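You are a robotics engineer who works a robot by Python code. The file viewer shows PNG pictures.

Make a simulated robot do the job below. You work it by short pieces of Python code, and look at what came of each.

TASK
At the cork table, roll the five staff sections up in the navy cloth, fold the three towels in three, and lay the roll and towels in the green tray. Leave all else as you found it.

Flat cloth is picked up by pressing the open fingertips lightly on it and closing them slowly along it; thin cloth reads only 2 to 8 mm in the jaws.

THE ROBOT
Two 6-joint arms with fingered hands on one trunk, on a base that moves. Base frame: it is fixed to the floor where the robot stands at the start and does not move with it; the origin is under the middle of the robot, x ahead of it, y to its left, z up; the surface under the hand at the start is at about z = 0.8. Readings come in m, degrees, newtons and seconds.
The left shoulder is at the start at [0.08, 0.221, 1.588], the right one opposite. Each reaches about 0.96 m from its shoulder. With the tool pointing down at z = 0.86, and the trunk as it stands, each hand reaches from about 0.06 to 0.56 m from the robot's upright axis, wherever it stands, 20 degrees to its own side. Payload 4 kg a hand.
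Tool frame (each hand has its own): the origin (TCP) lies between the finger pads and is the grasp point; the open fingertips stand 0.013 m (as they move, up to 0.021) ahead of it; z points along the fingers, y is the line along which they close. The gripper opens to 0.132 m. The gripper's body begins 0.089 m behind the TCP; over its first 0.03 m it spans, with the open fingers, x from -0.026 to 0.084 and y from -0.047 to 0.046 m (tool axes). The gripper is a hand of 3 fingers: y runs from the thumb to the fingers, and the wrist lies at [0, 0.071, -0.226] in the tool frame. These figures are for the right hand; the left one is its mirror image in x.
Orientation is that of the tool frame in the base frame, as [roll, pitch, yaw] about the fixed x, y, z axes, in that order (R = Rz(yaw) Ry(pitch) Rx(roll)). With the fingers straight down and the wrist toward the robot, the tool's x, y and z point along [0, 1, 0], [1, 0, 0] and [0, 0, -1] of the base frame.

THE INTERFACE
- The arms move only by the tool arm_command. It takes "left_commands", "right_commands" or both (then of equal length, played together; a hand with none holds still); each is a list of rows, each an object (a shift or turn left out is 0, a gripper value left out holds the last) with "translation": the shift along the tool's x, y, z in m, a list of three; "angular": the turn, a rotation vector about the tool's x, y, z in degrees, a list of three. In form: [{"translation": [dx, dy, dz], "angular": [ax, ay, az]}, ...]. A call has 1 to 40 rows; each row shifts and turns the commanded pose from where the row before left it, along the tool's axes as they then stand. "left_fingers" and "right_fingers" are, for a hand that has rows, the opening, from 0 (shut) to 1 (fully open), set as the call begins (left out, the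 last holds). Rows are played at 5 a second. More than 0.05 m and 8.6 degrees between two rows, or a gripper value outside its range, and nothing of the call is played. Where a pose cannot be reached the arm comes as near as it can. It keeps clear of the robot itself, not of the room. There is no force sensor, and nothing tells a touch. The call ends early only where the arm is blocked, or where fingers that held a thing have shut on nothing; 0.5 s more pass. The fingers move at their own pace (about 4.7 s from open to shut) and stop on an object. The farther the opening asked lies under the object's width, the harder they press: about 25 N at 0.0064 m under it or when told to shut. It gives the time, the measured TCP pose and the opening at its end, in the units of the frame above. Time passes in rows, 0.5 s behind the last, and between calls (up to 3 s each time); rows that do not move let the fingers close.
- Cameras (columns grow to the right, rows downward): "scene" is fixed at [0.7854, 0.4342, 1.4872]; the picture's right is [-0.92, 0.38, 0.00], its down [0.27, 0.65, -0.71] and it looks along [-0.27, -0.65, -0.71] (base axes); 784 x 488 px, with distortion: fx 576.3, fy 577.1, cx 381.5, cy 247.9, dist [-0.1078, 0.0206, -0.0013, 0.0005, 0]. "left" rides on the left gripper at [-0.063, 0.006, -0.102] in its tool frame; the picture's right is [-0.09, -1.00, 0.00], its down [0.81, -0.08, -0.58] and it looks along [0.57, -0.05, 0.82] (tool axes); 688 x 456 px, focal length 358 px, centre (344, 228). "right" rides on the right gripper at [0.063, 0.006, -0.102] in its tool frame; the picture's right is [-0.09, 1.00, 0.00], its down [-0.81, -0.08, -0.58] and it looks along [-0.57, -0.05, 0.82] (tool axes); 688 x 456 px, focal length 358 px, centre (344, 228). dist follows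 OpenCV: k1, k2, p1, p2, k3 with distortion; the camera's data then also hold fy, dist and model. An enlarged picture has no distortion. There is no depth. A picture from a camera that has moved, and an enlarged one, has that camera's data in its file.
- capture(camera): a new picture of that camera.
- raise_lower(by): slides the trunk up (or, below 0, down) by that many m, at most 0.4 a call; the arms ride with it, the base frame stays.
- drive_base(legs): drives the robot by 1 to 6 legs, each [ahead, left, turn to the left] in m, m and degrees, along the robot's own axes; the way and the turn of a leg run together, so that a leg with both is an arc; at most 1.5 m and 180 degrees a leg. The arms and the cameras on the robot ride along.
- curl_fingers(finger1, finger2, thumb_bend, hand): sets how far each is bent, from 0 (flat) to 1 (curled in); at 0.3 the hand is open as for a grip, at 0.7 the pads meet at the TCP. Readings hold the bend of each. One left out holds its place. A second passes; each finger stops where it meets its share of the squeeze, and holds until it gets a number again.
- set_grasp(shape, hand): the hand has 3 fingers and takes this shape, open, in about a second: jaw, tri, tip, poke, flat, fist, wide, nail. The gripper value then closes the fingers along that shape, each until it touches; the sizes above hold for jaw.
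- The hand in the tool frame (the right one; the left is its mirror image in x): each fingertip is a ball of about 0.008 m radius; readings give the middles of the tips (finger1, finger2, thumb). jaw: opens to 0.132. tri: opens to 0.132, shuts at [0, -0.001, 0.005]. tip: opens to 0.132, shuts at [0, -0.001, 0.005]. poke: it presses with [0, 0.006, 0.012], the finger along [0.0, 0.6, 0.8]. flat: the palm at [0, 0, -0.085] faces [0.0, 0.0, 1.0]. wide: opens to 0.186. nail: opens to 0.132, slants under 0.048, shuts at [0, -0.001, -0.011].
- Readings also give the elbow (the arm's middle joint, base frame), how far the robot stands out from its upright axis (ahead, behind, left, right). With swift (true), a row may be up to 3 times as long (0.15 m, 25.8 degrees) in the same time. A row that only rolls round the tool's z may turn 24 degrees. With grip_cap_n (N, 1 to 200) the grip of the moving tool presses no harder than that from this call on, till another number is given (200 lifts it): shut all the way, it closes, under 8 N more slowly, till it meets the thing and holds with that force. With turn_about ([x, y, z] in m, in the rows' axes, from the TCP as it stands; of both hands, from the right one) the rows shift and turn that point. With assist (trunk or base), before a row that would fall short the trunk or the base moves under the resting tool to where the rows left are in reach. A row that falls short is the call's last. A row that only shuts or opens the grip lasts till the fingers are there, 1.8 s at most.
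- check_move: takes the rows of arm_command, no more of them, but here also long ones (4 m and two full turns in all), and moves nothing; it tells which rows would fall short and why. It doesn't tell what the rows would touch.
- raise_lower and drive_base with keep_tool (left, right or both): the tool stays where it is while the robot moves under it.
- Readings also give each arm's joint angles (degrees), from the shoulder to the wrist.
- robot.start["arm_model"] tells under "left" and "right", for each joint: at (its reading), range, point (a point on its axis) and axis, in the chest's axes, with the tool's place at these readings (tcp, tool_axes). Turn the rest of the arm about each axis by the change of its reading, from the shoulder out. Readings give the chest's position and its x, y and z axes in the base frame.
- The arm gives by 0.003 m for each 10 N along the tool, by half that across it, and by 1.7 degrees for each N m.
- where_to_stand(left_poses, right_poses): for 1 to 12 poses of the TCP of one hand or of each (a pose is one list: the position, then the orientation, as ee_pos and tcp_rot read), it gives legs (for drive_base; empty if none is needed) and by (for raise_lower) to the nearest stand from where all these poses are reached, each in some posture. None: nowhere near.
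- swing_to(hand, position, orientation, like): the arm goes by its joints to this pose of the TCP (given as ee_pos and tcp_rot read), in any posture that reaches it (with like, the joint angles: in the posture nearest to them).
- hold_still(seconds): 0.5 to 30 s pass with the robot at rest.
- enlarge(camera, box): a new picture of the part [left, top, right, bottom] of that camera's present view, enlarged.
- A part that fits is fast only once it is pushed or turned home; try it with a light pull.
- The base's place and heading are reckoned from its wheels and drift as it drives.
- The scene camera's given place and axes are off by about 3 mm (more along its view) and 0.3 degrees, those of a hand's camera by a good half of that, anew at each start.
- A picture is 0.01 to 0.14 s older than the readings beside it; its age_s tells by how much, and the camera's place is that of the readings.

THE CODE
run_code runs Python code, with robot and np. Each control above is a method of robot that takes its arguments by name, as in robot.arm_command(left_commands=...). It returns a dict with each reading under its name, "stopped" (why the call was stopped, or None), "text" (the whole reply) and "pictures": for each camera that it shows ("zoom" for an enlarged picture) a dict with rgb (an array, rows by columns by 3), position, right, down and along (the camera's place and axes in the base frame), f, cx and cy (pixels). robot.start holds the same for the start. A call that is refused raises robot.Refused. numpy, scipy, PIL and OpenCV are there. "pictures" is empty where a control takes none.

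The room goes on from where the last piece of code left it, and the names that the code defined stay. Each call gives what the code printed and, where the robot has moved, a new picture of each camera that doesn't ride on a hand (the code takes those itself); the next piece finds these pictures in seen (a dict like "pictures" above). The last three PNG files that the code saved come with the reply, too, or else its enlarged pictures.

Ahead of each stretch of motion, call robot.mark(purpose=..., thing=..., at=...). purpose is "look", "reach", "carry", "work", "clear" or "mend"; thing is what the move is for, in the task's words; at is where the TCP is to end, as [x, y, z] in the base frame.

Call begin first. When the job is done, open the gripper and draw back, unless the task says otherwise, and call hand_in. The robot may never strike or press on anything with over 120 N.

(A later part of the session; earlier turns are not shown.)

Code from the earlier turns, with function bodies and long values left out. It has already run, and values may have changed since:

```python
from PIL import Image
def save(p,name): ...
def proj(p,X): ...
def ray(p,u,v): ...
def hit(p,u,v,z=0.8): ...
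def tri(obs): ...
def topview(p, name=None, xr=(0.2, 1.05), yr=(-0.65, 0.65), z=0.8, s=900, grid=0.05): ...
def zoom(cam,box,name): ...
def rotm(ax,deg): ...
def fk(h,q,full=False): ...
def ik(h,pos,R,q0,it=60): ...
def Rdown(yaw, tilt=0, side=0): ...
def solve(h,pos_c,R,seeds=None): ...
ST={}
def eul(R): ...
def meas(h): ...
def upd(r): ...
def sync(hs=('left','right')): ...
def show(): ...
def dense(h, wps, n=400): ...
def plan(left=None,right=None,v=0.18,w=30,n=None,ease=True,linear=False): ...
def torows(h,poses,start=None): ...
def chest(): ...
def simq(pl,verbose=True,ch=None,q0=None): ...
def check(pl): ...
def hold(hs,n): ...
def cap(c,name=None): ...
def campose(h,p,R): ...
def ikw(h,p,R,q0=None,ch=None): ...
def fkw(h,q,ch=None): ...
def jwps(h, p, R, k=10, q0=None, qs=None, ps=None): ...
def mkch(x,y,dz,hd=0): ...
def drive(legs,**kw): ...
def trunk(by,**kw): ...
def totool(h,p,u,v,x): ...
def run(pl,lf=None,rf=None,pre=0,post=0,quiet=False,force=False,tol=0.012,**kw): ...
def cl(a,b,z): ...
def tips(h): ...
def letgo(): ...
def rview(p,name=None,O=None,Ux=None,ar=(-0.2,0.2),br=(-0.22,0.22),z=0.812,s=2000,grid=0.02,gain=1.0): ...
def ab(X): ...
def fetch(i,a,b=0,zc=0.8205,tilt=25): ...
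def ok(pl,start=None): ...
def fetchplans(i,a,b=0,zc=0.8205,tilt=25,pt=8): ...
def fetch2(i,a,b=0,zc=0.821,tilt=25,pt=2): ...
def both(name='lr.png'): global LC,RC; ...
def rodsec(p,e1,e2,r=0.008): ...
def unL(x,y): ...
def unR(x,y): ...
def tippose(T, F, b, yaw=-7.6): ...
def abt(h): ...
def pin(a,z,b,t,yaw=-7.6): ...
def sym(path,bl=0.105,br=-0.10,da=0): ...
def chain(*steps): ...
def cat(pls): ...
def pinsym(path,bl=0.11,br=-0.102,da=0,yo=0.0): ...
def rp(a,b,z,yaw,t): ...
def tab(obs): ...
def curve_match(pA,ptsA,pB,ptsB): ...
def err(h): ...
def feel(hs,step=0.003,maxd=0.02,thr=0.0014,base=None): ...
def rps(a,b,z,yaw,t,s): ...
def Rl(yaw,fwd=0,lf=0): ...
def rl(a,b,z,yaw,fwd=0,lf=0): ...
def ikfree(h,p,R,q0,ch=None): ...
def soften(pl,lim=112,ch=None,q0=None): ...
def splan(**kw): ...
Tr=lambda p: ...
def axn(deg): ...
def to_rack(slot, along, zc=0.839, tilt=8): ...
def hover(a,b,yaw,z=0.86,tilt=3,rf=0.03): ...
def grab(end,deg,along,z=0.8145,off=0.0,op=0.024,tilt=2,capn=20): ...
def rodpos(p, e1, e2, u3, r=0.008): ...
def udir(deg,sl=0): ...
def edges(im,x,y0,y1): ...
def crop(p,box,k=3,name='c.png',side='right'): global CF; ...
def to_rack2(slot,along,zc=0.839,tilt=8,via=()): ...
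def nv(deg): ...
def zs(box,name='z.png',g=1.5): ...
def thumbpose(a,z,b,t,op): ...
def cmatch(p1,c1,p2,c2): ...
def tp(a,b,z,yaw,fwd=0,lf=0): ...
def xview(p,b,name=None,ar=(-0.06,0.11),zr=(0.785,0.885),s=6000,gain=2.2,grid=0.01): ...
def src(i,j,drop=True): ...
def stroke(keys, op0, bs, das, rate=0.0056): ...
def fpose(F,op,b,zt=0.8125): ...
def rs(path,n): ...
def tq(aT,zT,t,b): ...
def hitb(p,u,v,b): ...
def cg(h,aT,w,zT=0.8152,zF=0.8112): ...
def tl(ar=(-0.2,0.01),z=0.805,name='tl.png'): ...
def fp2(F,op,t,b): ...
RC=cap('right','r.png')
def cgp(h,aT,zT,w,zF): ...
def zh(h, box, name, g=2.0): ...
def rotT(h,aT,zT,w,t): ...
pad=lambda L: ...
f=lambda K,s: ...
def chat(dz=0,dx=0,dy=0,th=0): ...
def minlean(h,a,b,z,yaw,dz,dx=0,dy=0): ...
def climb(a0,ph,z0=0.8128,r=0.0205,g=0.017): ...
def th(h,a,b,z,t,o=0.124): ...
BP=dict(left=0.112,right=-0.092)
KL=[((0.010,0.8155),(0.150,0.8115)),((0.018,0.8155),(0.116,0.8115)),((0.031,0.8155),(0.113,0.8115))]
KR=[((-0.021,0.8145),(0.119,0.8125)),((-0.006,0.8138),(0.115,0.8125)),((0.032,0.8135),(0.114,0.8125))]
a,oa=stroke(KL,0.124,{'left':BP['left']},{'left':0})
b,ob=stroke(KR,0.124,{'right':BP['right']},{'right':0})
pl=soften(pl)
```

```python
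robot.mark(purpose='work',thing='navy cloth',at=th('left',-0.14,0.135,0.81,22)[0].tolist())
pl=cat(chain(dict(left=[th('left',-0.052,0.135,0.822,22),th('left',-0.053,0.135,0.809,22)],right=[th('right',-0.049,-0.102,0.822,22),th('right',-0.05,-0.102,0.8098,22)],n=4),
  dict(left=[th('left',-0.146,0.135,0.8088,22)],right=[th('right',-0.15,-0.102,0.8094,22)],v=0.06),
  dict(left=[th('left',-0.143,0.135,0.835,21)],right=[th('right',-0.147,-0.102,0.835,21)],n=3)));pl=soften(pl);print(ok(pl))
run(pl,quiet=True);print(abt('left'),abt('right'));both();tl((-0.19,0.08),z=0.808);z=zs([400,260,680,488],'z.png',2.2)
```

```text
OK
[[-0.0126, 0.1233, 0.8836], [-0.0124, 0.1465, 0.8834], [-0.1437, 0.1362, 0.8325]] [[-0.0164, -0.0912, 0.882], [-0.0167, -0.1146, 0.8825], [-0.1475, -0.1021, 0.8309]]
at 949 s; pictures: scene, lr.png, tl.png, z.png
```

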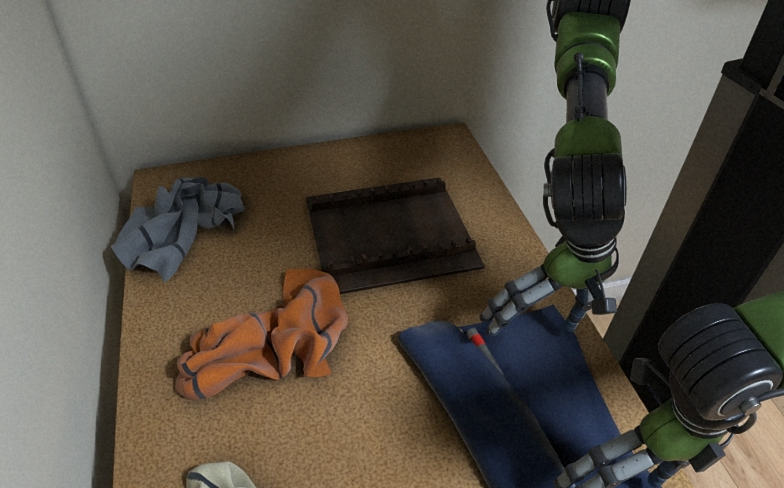

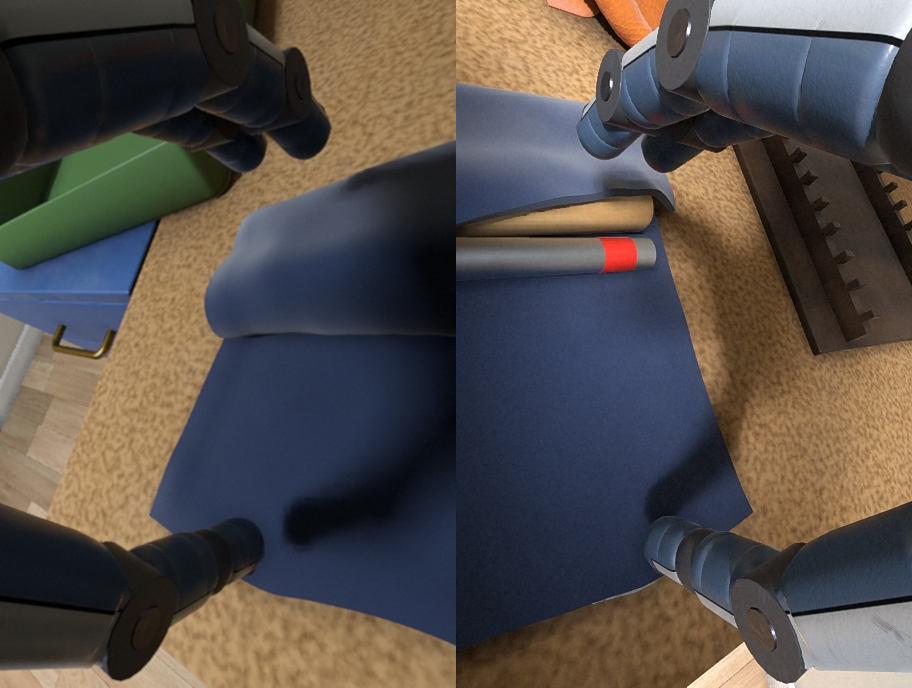

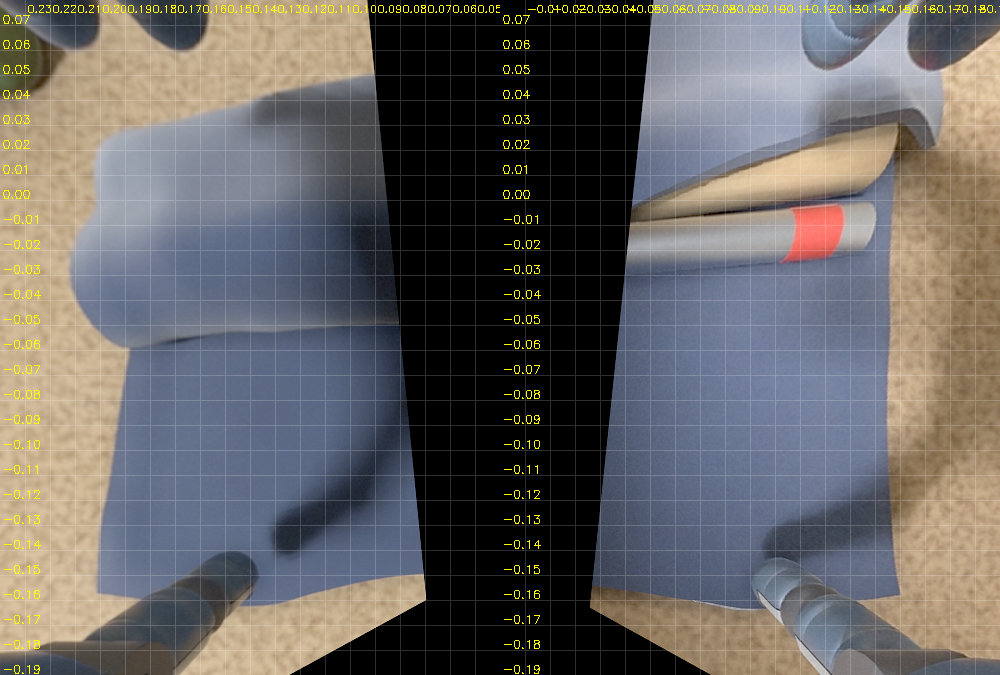

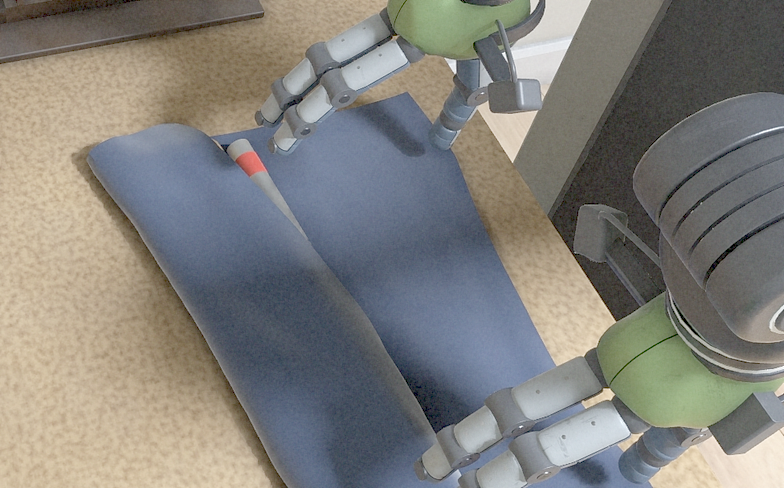

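```python
BP=dict(left=0.125,right=-0.10)
robot.mark(purpose='reach',thing='navy cloth',at=fpose((0.066,0.832),0.124,-0.10,0.818)[0].tolist())
pl=splan(right=[th('right',-0.09,-0.1,0.84,17),fpose((0.068,0.852),0.124,-0.10,0.828)],v=0.1);print(ok(pl))
run(pl,quiet=True);both();b=rview(RC,ar=(-0.06,0.13),br=(-0.2,0.0),z=0.822,s=3500,gain=1.0,grid=0.01);Image.fromarray(np.clip(b.astype(float)*2.2,0,255).astype(np.uint8)).save('b.png');print(abt('right'),ab(RC['position']))
```

```text
OK
[[0.0694, -0.0884, 0.8498], [0.0692, -0.1118, 0.8504], [-0.0691, -0.0998, 0.8249]] [-0.013 -0.037  0.943]
at 951 s; pictures: scene, lr.png, b.png
```

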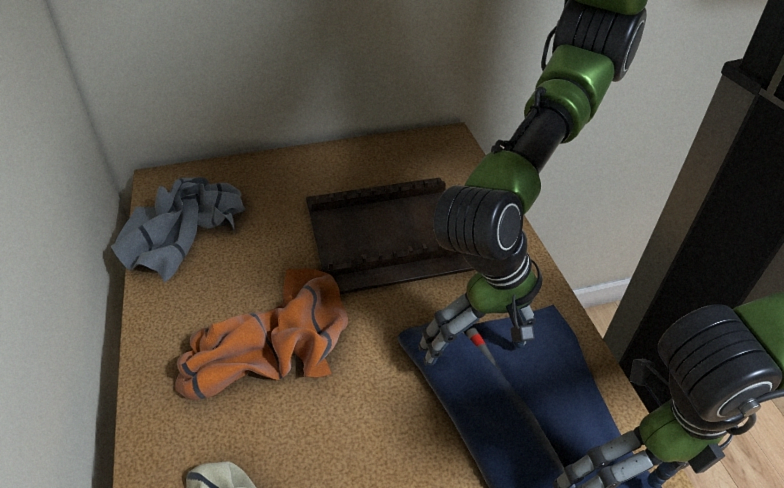

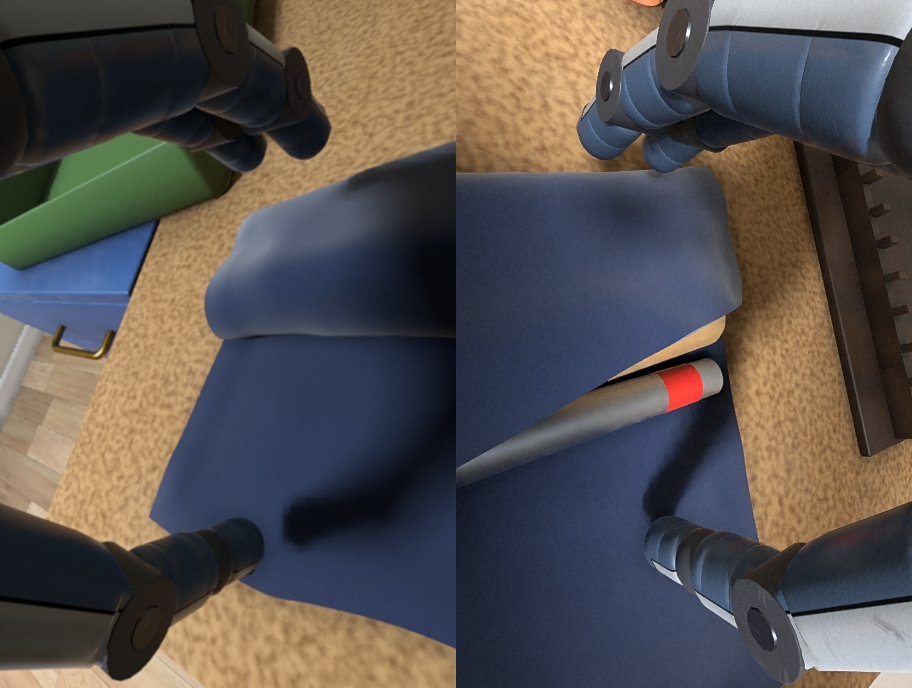

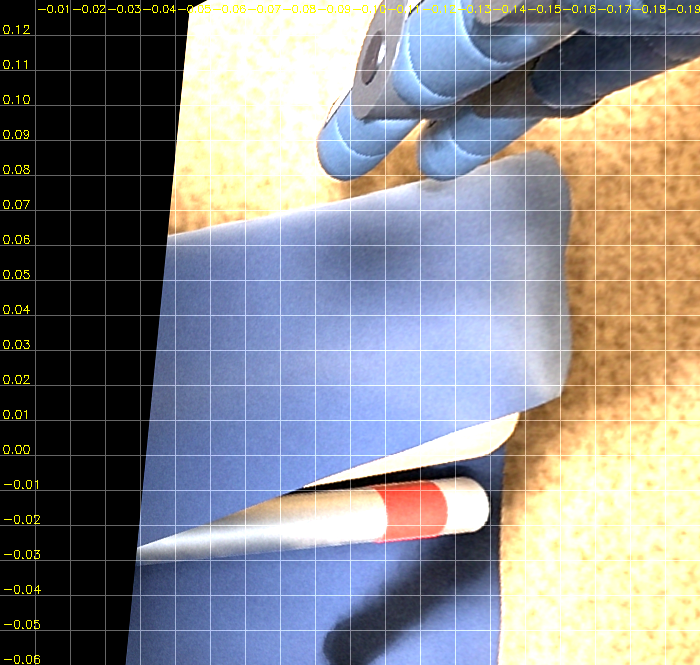

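```python
trunk(0.044,keep_tool='both')
T=(-0.0375,0.815)
K=[(T,(0.102,0.8105)),(T,(0.086,0.8102)),(T,(0.076,0.8105)),(T,(0.069,0.818)),(T,(0.059,0.831)),(T,(0.046,0.840))]
pl=splan(right=[tippose((-0.048,0.822),(0.09,0.845),-0.10)[0],tippose((-0.04,0.818),(0.0995,0.828),-0.10)[0],tippose(*K[0],-0.10)[0]],n=7);print(ok(pl))
run(pl,quiet=True);print(abt('right'),err('right'),ST['right_joint angles']);both('a.png')
b,ob=stroke(K,0.124,{'right':-0.10},{'right':0});print(len(b['right']),ob,ok(b))
```

```text
t 952.1 stopped None base [0.1813, 0.1057, 0.2] chest z 1.5807
  left [0.44  0.304 0.862] [158.7, -0.5, 82.3] w 0.1241 q [-8.6, -29.0, 0.0, 102.0, -0.3, -91.7, 0.7] err [0. 0. 0.]
  right [0.486 0.06  0.841] [169.5, 0.2, 82.6] w 0.1245 q [-33.6, -7.9, 0.0, 82.4, 19.0, -97.2, 40.0] err [0. 0. 0.]
OK
[[0.102, -0.0893, 0.8106], [0.1018, -0.1127, 0.8112], [-0.0386, -0.0995, 0.8157]] [-0.     0.     0.001] [-25.0, 5.0, 0.0, 61.9, 22.0, -102.9, 31.1]
10 0.07116220511207826 OK
at 954 s; pictures: scene, a.png
```

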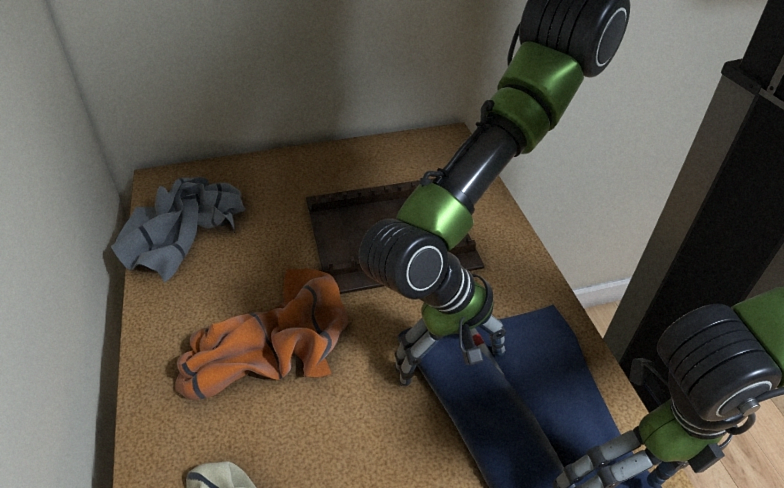

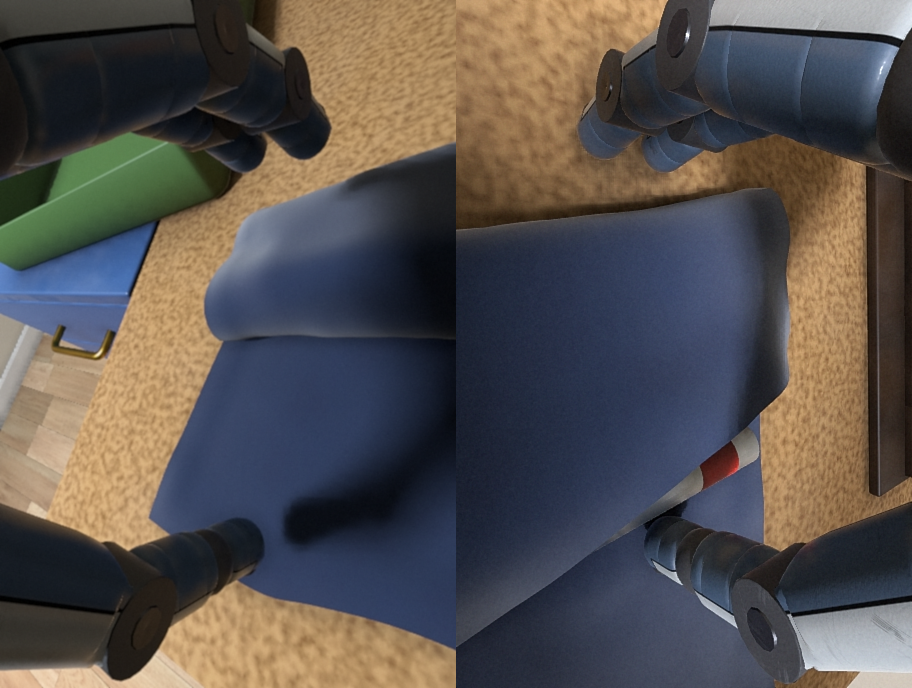

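```python
robot.mark(purpose='work',thing='navy cloth and staff sections',at=b['right'][-1][0].tolist())
run(b,rf=0.084,grip_cap_n=12,quiet=True);print(ST['right_width'],abt('right'),err('right'));both();tl((-0.1,0.12),z=0.82);z=zs([380,260,640,488],'z.png',2.2)
```

```text
0.0825 [[0.0499, -0.0885, 0.8411], [0.0516, -0.1121, 0.8419], [-0.046, -0.0999, 0.8142]] [-0.001 -0.     0.001]
at 957 s; pictures: scene, lr.png, tl.png, z.png
```

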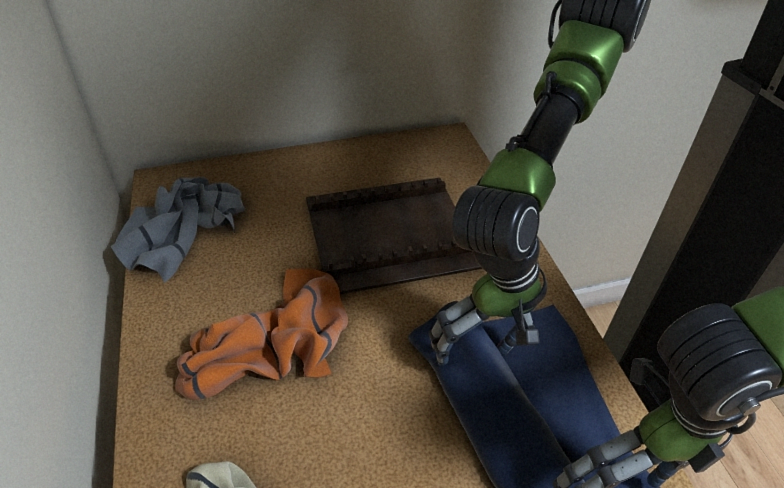

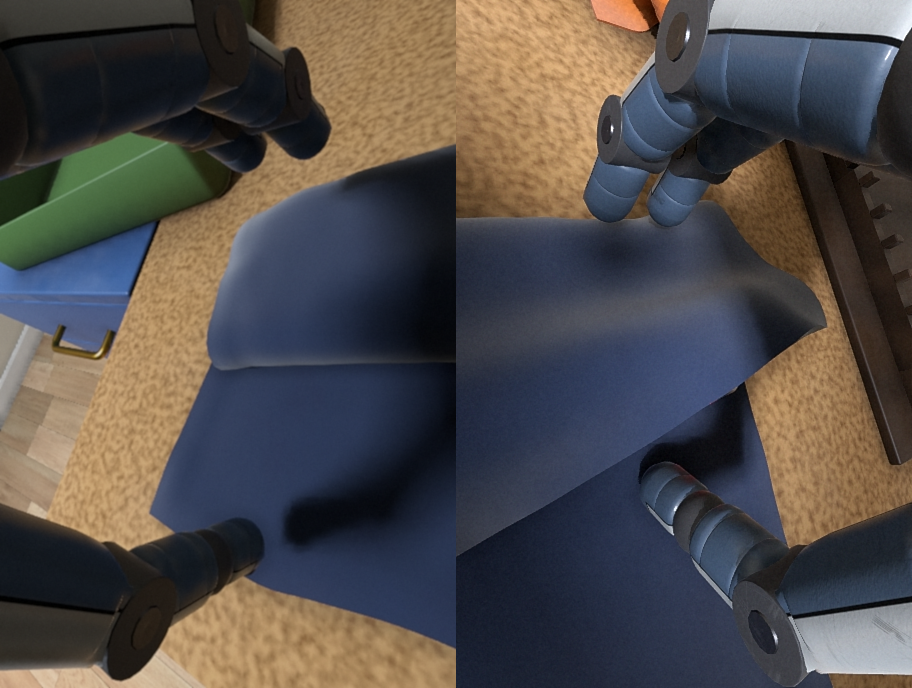

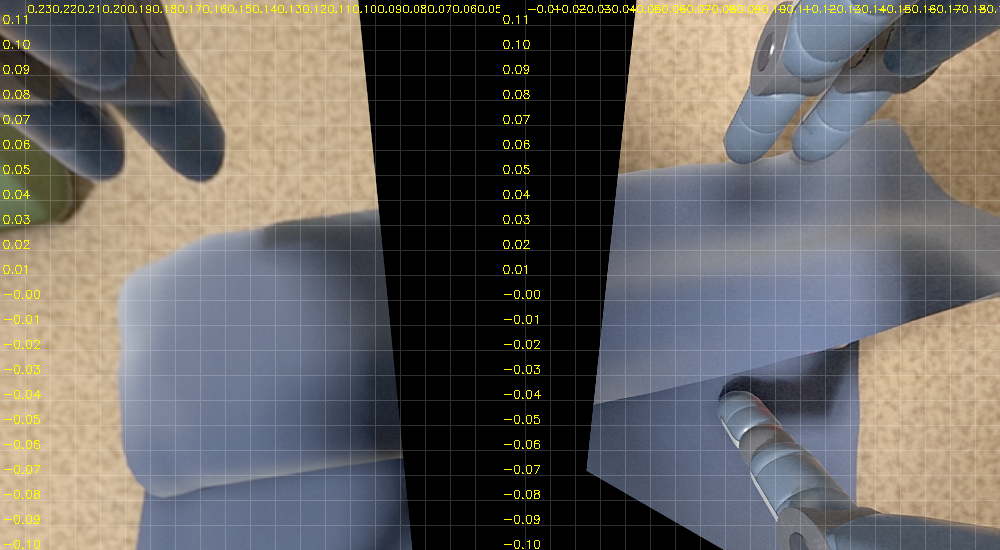

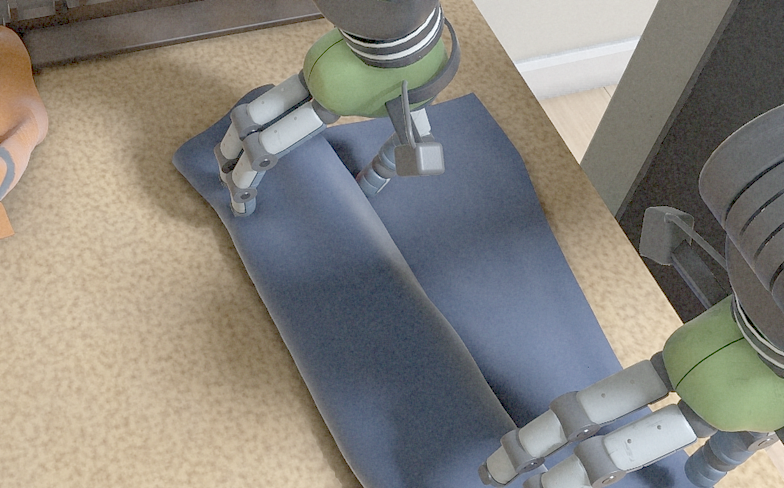

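```python
BP=dict(left=0.122,right=-0.095)
KL=[((-0.084,0.817),(0.056,0.8108)),((-0.075,0.8165),(0.040,0.8102)),((-0.041,0.8155),(0.038,0.8102))]
robot.mark(purpose='work',thing='navy cloth and staff sections',at=tippose(*KL[-1],0.122)[0][0].tolist())
pl=splan(left=[th('left',-0.10,0.126,0.832,16),tippose((-0.085,0.824),(0.054,0.836),0.122)[0],tippose(*KL[0],0.122)[0]],right=[tippose((-0.04,0.8165),(0.058,0.838),-0.098)[0],tippose((-0.037,0.8165),(0.066,0.825),-0.096)[0],tippose((-0.036,0.8165),(0.067,0.812),-0.095)[0]],n=8);print(ok(pl))
run(pl,rf=0.087,quiet=True);print(abt('left'),abt('right'),err('left'),err('right'));both('a.png')
a,oa=stroke(KL,0.124,{'left':0.122},{'left':0});print(len(a['left']),oa,ok(a))
run(a,lf=0.079,grip_cap_n=12,quiet=True);print(ST['left_width'],ST['right_width'],abt('left'),abt('right'),err('left'),err('right'));both();tl((-0.12,0.1),z=0.82)
```

```text
OK
[[0.0553, 0.1098, 0.8109], [0.0553, 0.133, 0.8103], [-0.0853, 0.1222, 0.8176]] [[0.0666, -0.0827, 0.8126], [0.0663, -0.1067, 0.8124], [-0.0364, -0.0946, 0.818]] [-0. -0.  0.] [0.    0.    0.001]
11 0.06317758521197776 OK
0.0557 0.087 [[0.0317, 0.11, 0.8101], [0.0312, 0.134, 0.8108], [-0.0407, 0.1224, 0.8167]] [[0.0665, -0.0827, 0.8126], [0.0672, -0.1075, 0.8113], [-0.0377, -0.095, 0.8182]] [-0.001  0.     0.001] [-0.     0.     0.001]
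at 963 s; pictures: scene, a.png, lr.png, tl.png
```

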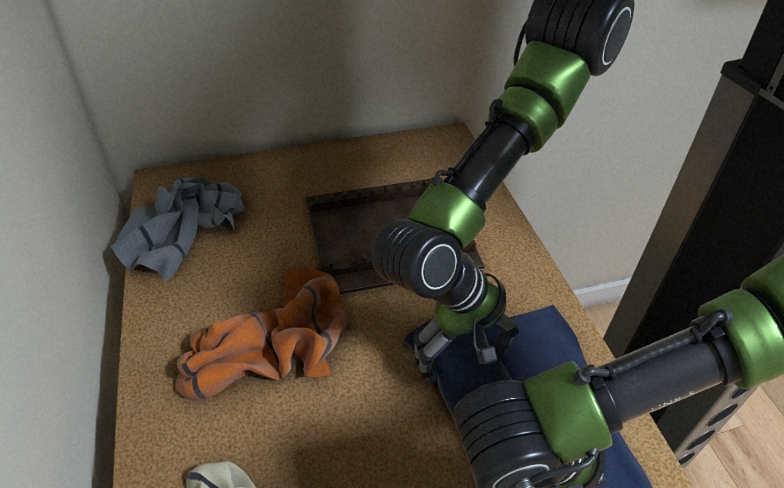

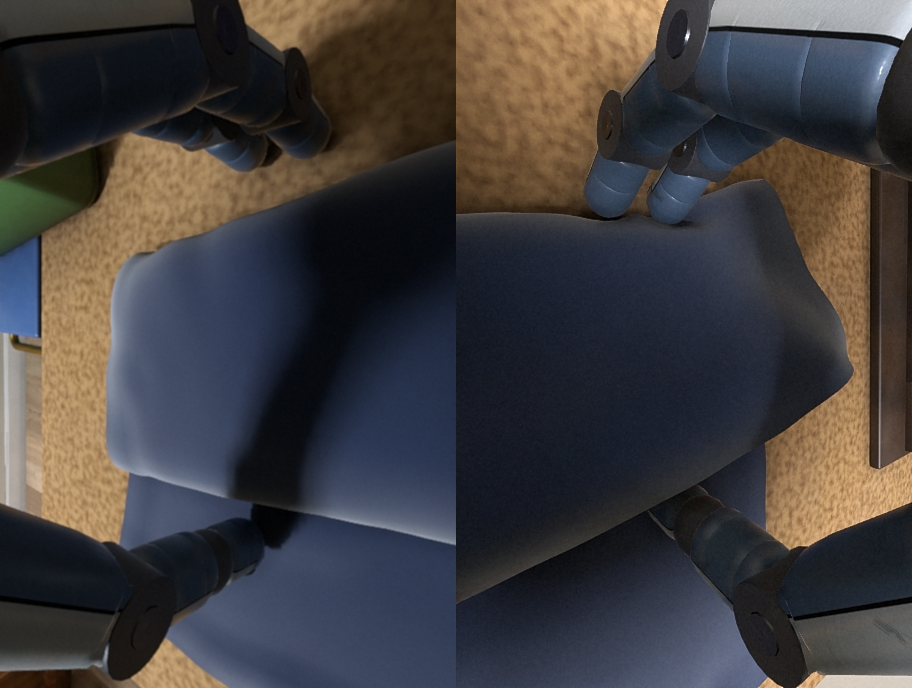

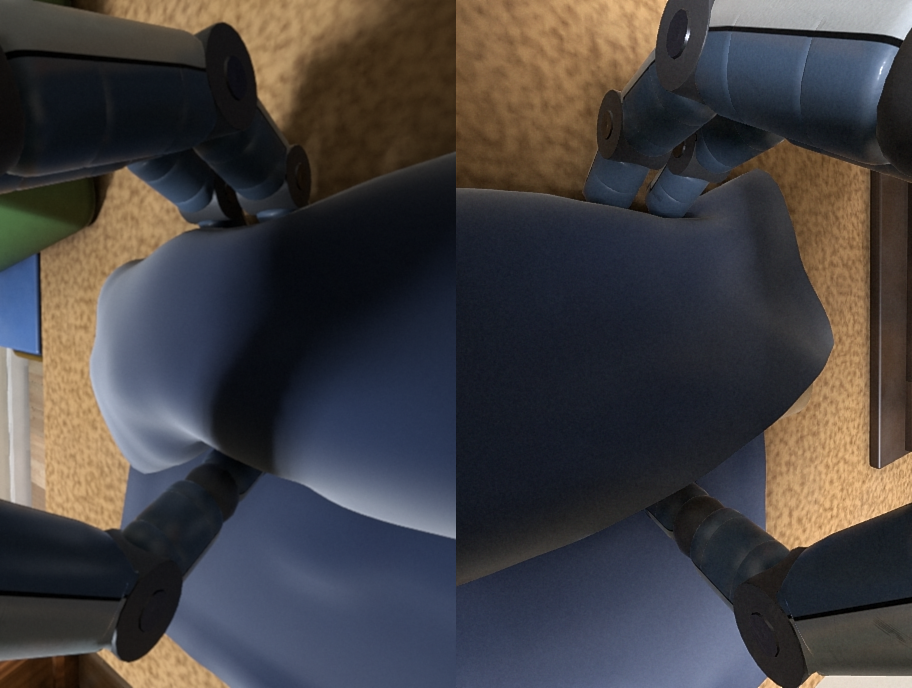

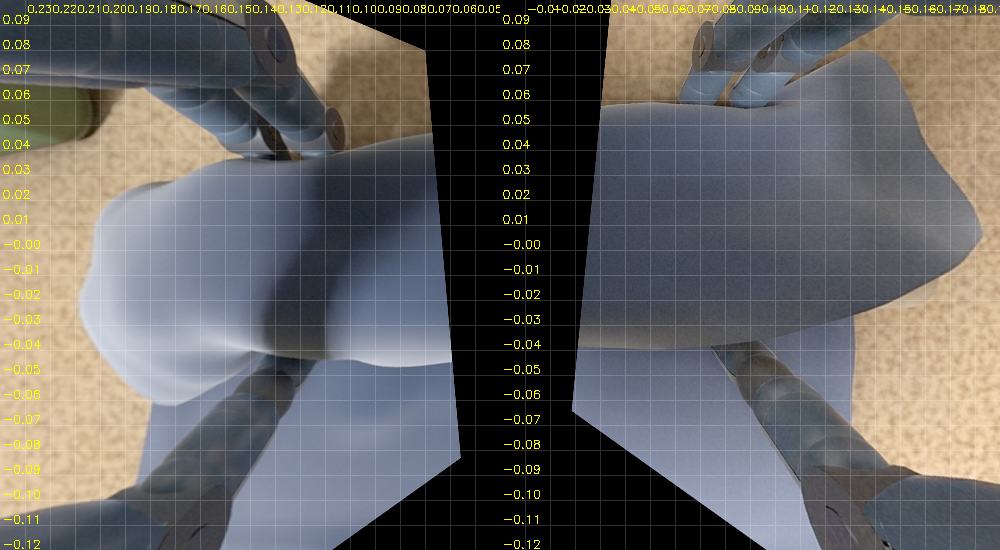

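```python
KR=[((-0.037,0.8165),(0.067,0.8108)),((-0.034,0.816),(0.043,0.8098))]
b,ob=stroke(KR,0.087,{'right':-0.095},{'right':0});print(len(b['right']),ob,ok(b))
robot.mark(purpose='work',thing='navy cloth and staff sections',at=b['right'][-1][0].tolist())
run(b,rf=0.076,grip_cap_n=12,post=1,quiet=True);print(ST['left_width'],ST['right_width'],abt('left'),abt('right'),err('left'),err('right'));both();tl((-0.12,0.1),z=0.825);z=zs([380,260,640,488],'z.png',2.2)
```

```text
5 0.06124920711567207 OK
0.0557 0.0762 [[0.0321, 0.11, 0.8103], [0.0316, 0.134, 0.811], [-0.0403, 0.1225, 0.8167]] [[0.0504, -0.083, 0.8104], [0.0524, -0.1065, 0.8099], [-0.0421, -0.0946, 0.8183]] [-0.001  0.     0.001] [0.    0.    0.001]
at 965 s; pictures: scene, lr.png, tl.png, z.png
```

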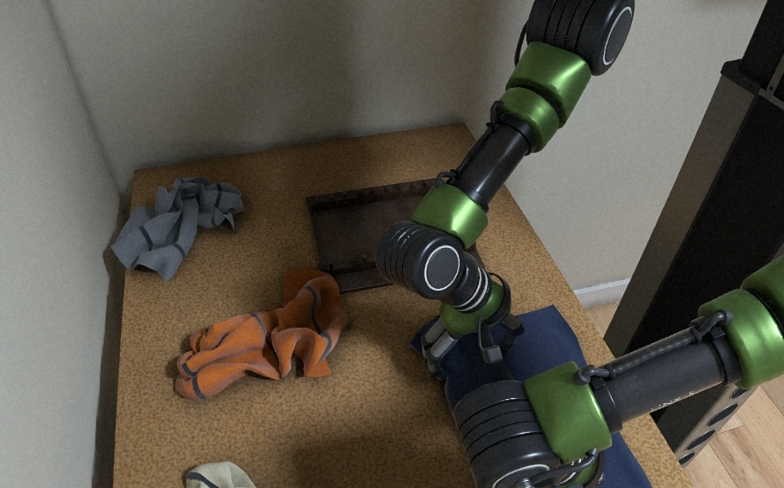

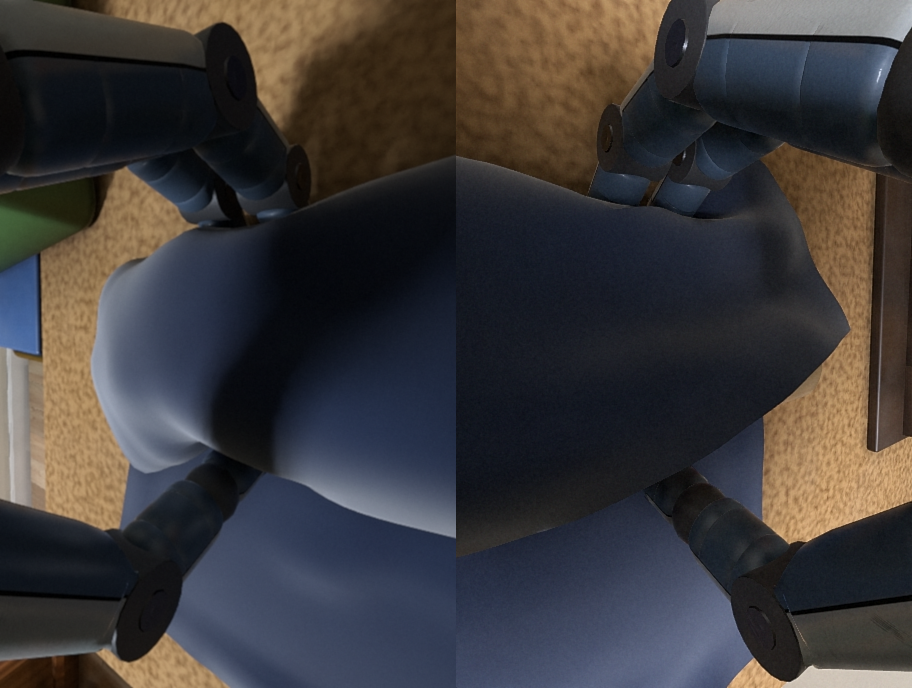

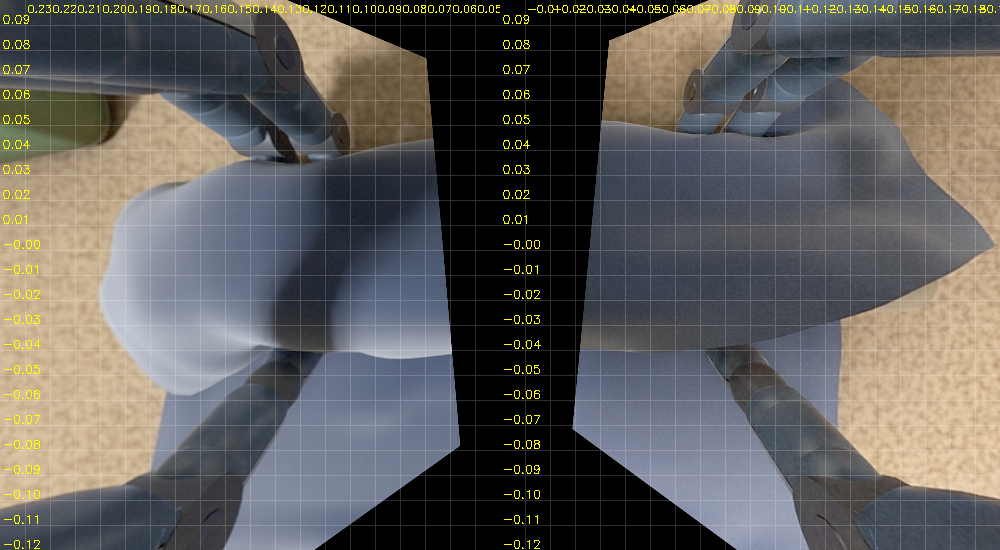

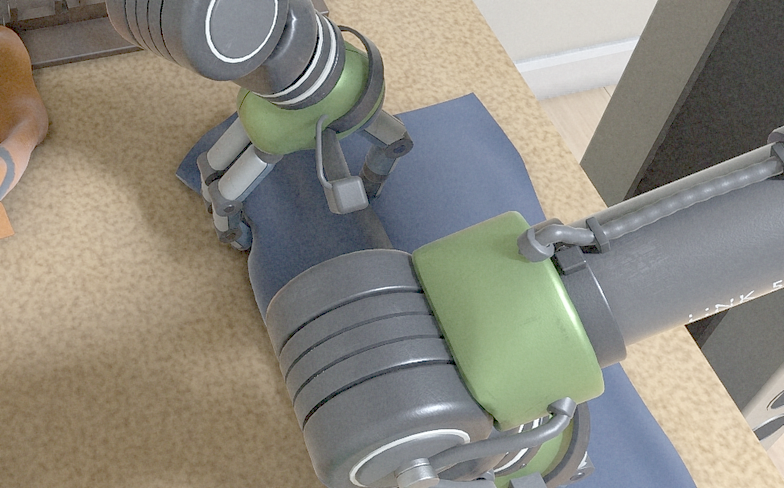

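```python
robot.mark(purpose='reach',thing='navy cloth',at=cl(-0.148,0.122,0.84).tolist())
L=[rotT('left',-0.0405-0.0028*min(k,5),0.8165+0.0003*k,min(0.056+0.0056*k,0.084),-4.5+0.6*k) for k in range(1,7)]
R=[fpose(F,0.076,-0.095,0.8175) for F in rs([(0.051,0.8102),(0.0475,0.821),(0.041,0.832)],6)]
pl={'left':L,'right':R};print(ok(pl))
run(pl,lf=0.084,quiet=True);both('a.png')
pl=splan(left=[th('left',-0.058,0.122,0.835,8,0.084),th('left',-0.062,0.122,0.858,14,0.084)],right=[th('right',-0.055,-0.095,0.835,16,0.076),th('right',-0.062,-0.095,0.856,17,0.076)],n=6);print(ok(pl))
run(pl,quiet=True);print(abt('left'),abt('right'));both();tl((-0.12,0.1),z=0.822);z=zs([380,260,640,488],'z.png',2.2)
```

```text
OK
OK
[[0.0347, 0.1096, 0.8831], [0.0338, 0.1333, 0.8827], [-0.0644, 0.122, 0.8596]] [[0.0265, -0.0837, 0.8829], [0.0263, -0.1072, 0.8832], [-0.0629, -0.095, 0.8572]]
at 969 s; pictures: scene, lr.png, tl.png, z.png
```

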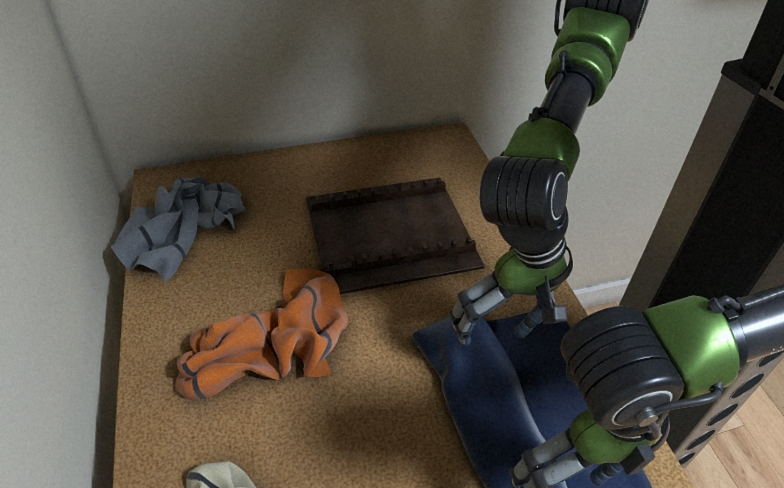

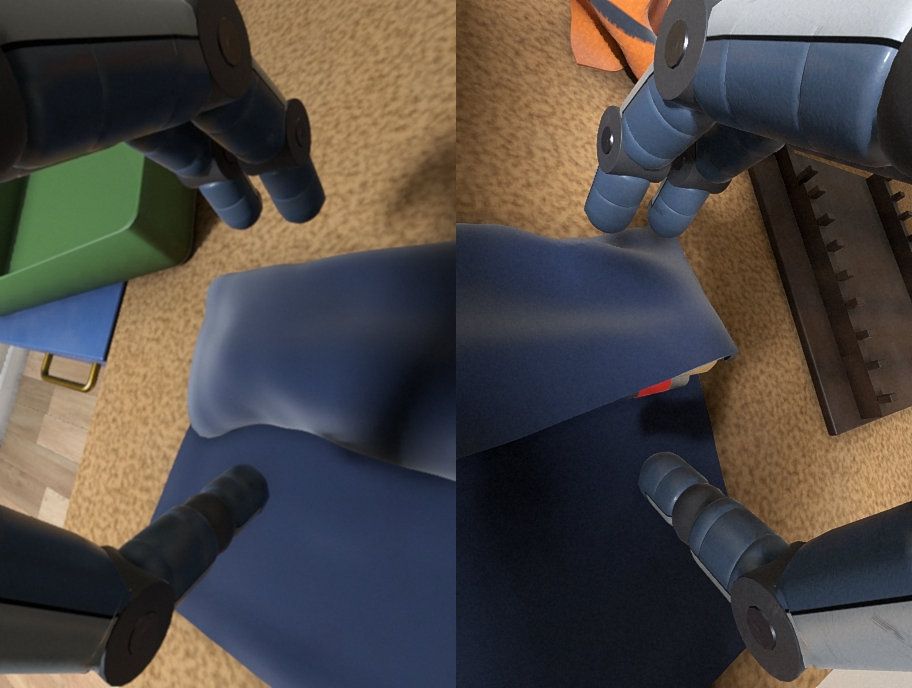

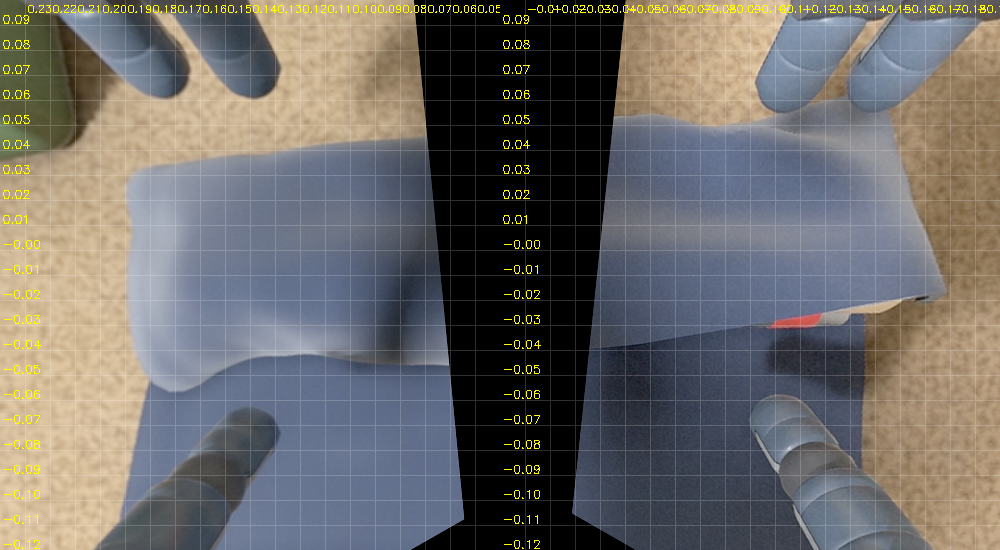

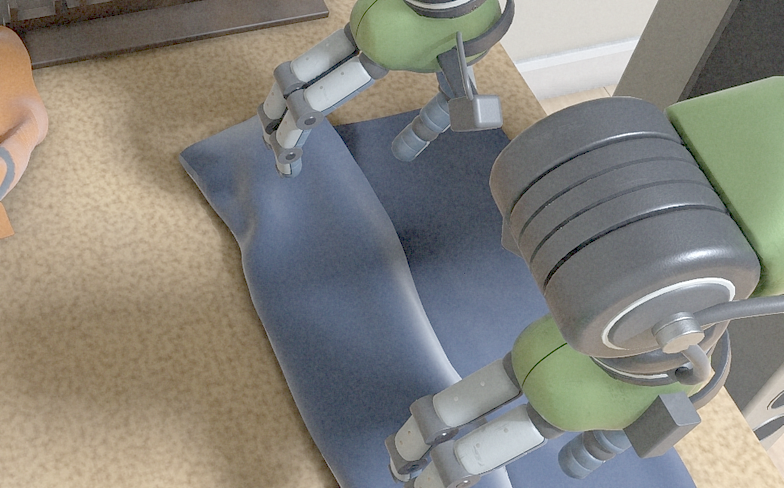

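```python
BP=dict(left=0.118,right=-0.092)
pl=splan(**{h:[th(h,-0.12,BP[h],0.862,12,0.055),th(h,-0.163,BP[h],0.85,7,0.034),th(h,-0.17,BP[h],0.833,4,0.034)] for h in BP},n=11);print(ok(pl))
run(pl,lf=0.034,rf=0.034,quiet=True);print(abt('left'),abt('right'));both();tl((-0.22,-0.02),z=0.803)
```

```text
OK
[[-0.1214, 0.1058, 0.8375], [-0.1213, 0.1307, 0.8367], [-0.1726, 0.118, 0.8344]] [[-0.1199, -0.0801, 0.838], [-0.1204, -0.104, 0.838], [-0.1716, -0.0917, 0.8353]]
at 971 s; pictures: scene, lr.png, tl.png
```

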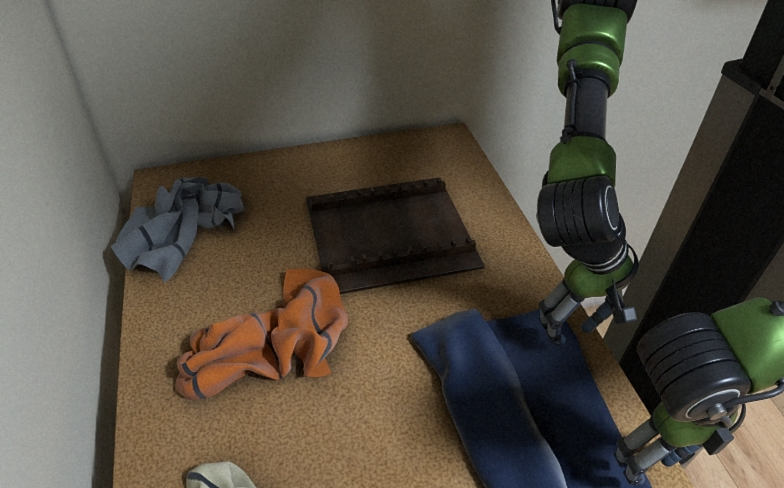

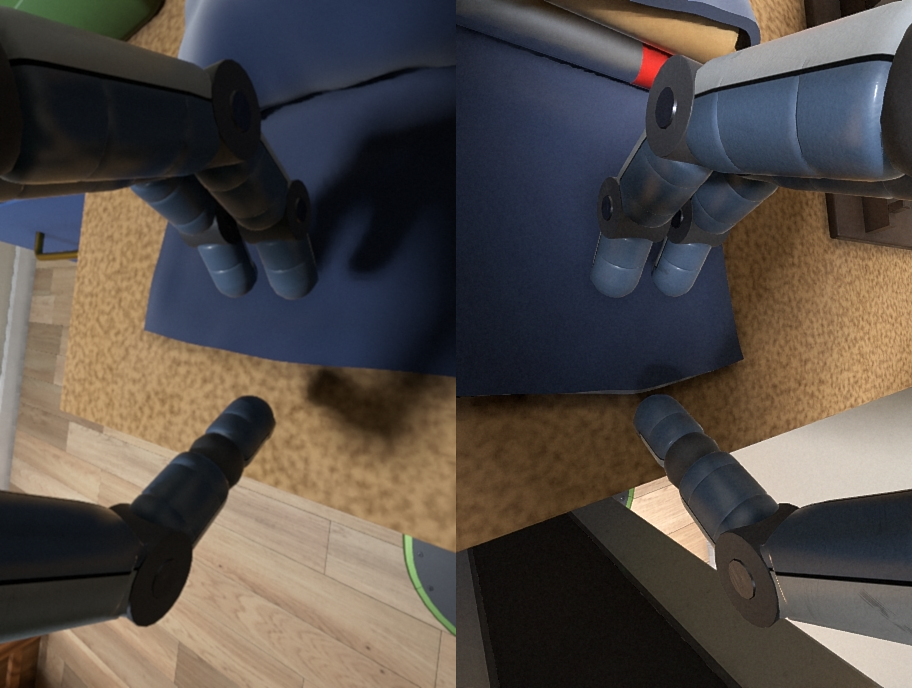

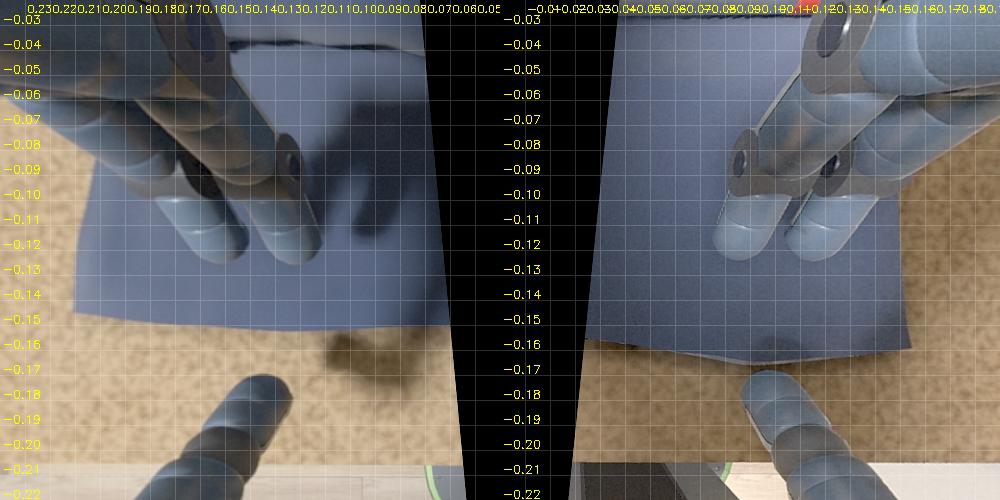

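```python
HM=dict(left=-0.152,right=-0.164)
robot.mark(purpose='reach',thing='navy cloth',at=cl(-0.14,0.118,0.815).tolist())
pl=plan(**{h:[tippose((HM[h]-0.0125,0.8098),(HM[h]+0.0365,0.8118),BP[h])[0]] for h in BP},n=4);print(ok(pl))
run(pl,quiet=True);print(abt('left'),abt('right'),err('left'),err('right'))
KK={h:[((HM[h]-0.0125,0.809),(HM[h]+0.0365,0.8112)),((HM[h]+0.0205,0.8094),(HM[h]+0.0365,0.811))] for h in BP}
f=lambda K,s:tuple(tuple(np.array(K[0][i])*(1-s)+np.array(K[1][i])*s) for i in(0,1))
pl={h:[tippose(*f(KK[h],min(1,k/6.)),BP[h])[0] for k in range(1,9)] for h in BP};print(ok(pl))
robot.mark(purpose='work',thing='navy cloth',at=pl['left'][-1][0].tolist())
run(pl,lf=0,rf=0,grip_cap_n=22,quiet=True)
pl=splan(**{h:[pin(HM[h]+0.036,0.838,BP[h],8)] for h in BP},v=0.06)
run(pl,quiet=True);print(ST['left_width'],ST['right_width'],abt('left'),abt('right'));both()
```

```text
OK
[[-0.1164, 0.1059, 0.813], [-0.1164, 0.1308, 0.8122], [-0.1677, 0.1182, 0.8113]] [[-0.127, -0.0797, 0.8135], [-0.1275, -0.1036, 0.8136], [-0.1788, -0.0912, 0.8122]] [-0.002  0.     0.001] [-0.001  0.001  0.002]
OK
0.0 0.0 [[-0.1095, 0.1066, 0.8395], [-0.1088, 0.1293, 0.8387], [-0.1226, 0.1178, 0.8383]] [[-0.1208, -0.0801, 0.8393], [-0.1198, -0.1035, 0.84], [-0.1352, -0.0912, 0.839]]
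at 976 s; pictures: scene, lr.png
```

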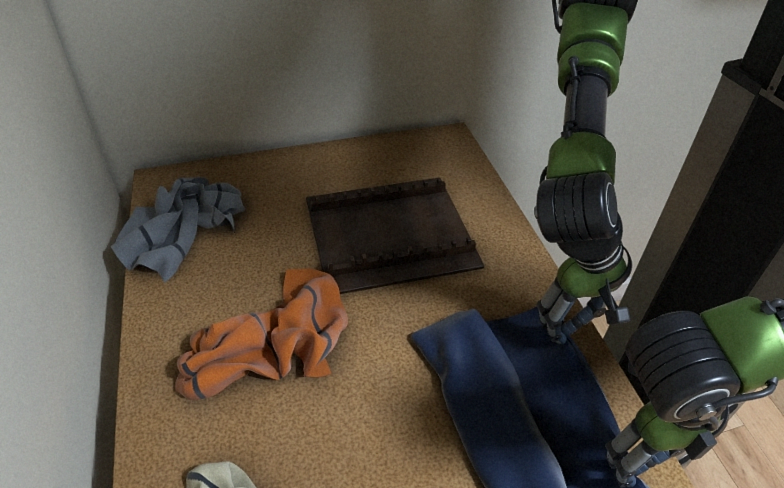

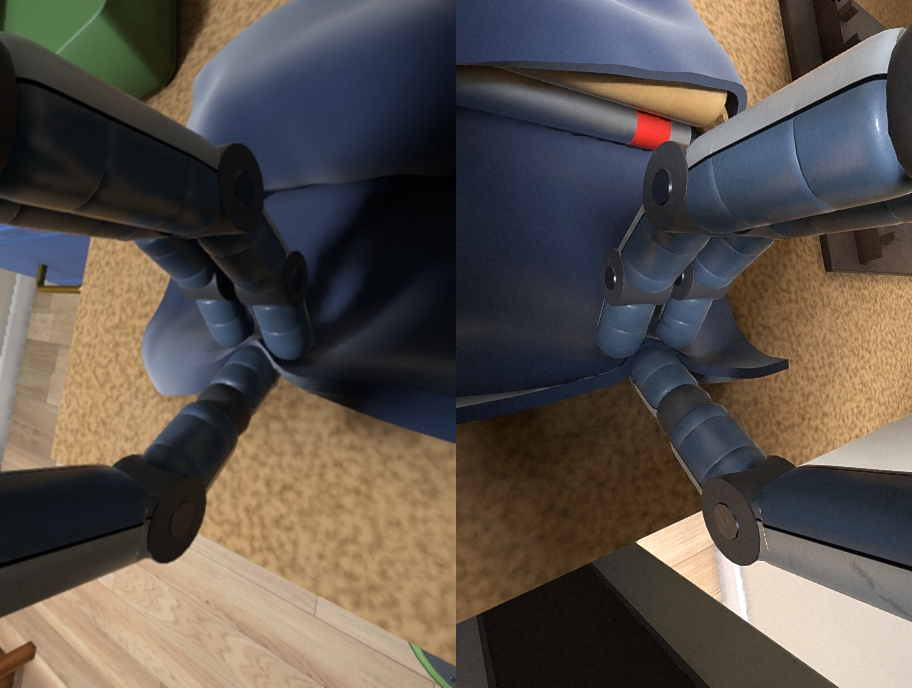

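```python
PL=[(-0.098,0.866,12),(-0.068,0.887,16),(-0.03,0.898,18),(0.005,0.89,17),(0.028,0.872,13),(0.04,0.852,8)]
PR=[(-0.106,0.872,12),(-0.072,0.897,17),(-0.03,0.911,20),(0.01,0.901,18),(0.036,0.879,13),(0.05,0.854,8)]
pl=splan(left=[pin(a,z,BP['left'],t) for a,z,t in PL],right=[pin(a,z,BP['right'],t) for a,z,t in PR],v=0.065);print(ok(pl))
robot.mark(purpose='work',thing='navy cloth',at=pl['left'][-1][0].tolist())
run(pl,quiet=True);print(abt('left'),abt('right'),err('left'),err('right'));both();tl((-0.1,0.12),z=0.82);z=zs([380,260,640,488],'z.png',2.2)
```

```text
OK
[[0.0473, 0.1071, 0.8532], [0.048, 0.1297, 0.8525], [0.0342, 0.1183, 0.8521]] [[0.0577, -0.0808, 0.8543], [0.0587, -0.1042, 0.855], [0.0433, -0.0919, 0.854]] [-0.001  0.001  0.001] [-0.001 -0.     0.001]
at 981 s; pictures: scene, lr.png, tl.png, z.png
```

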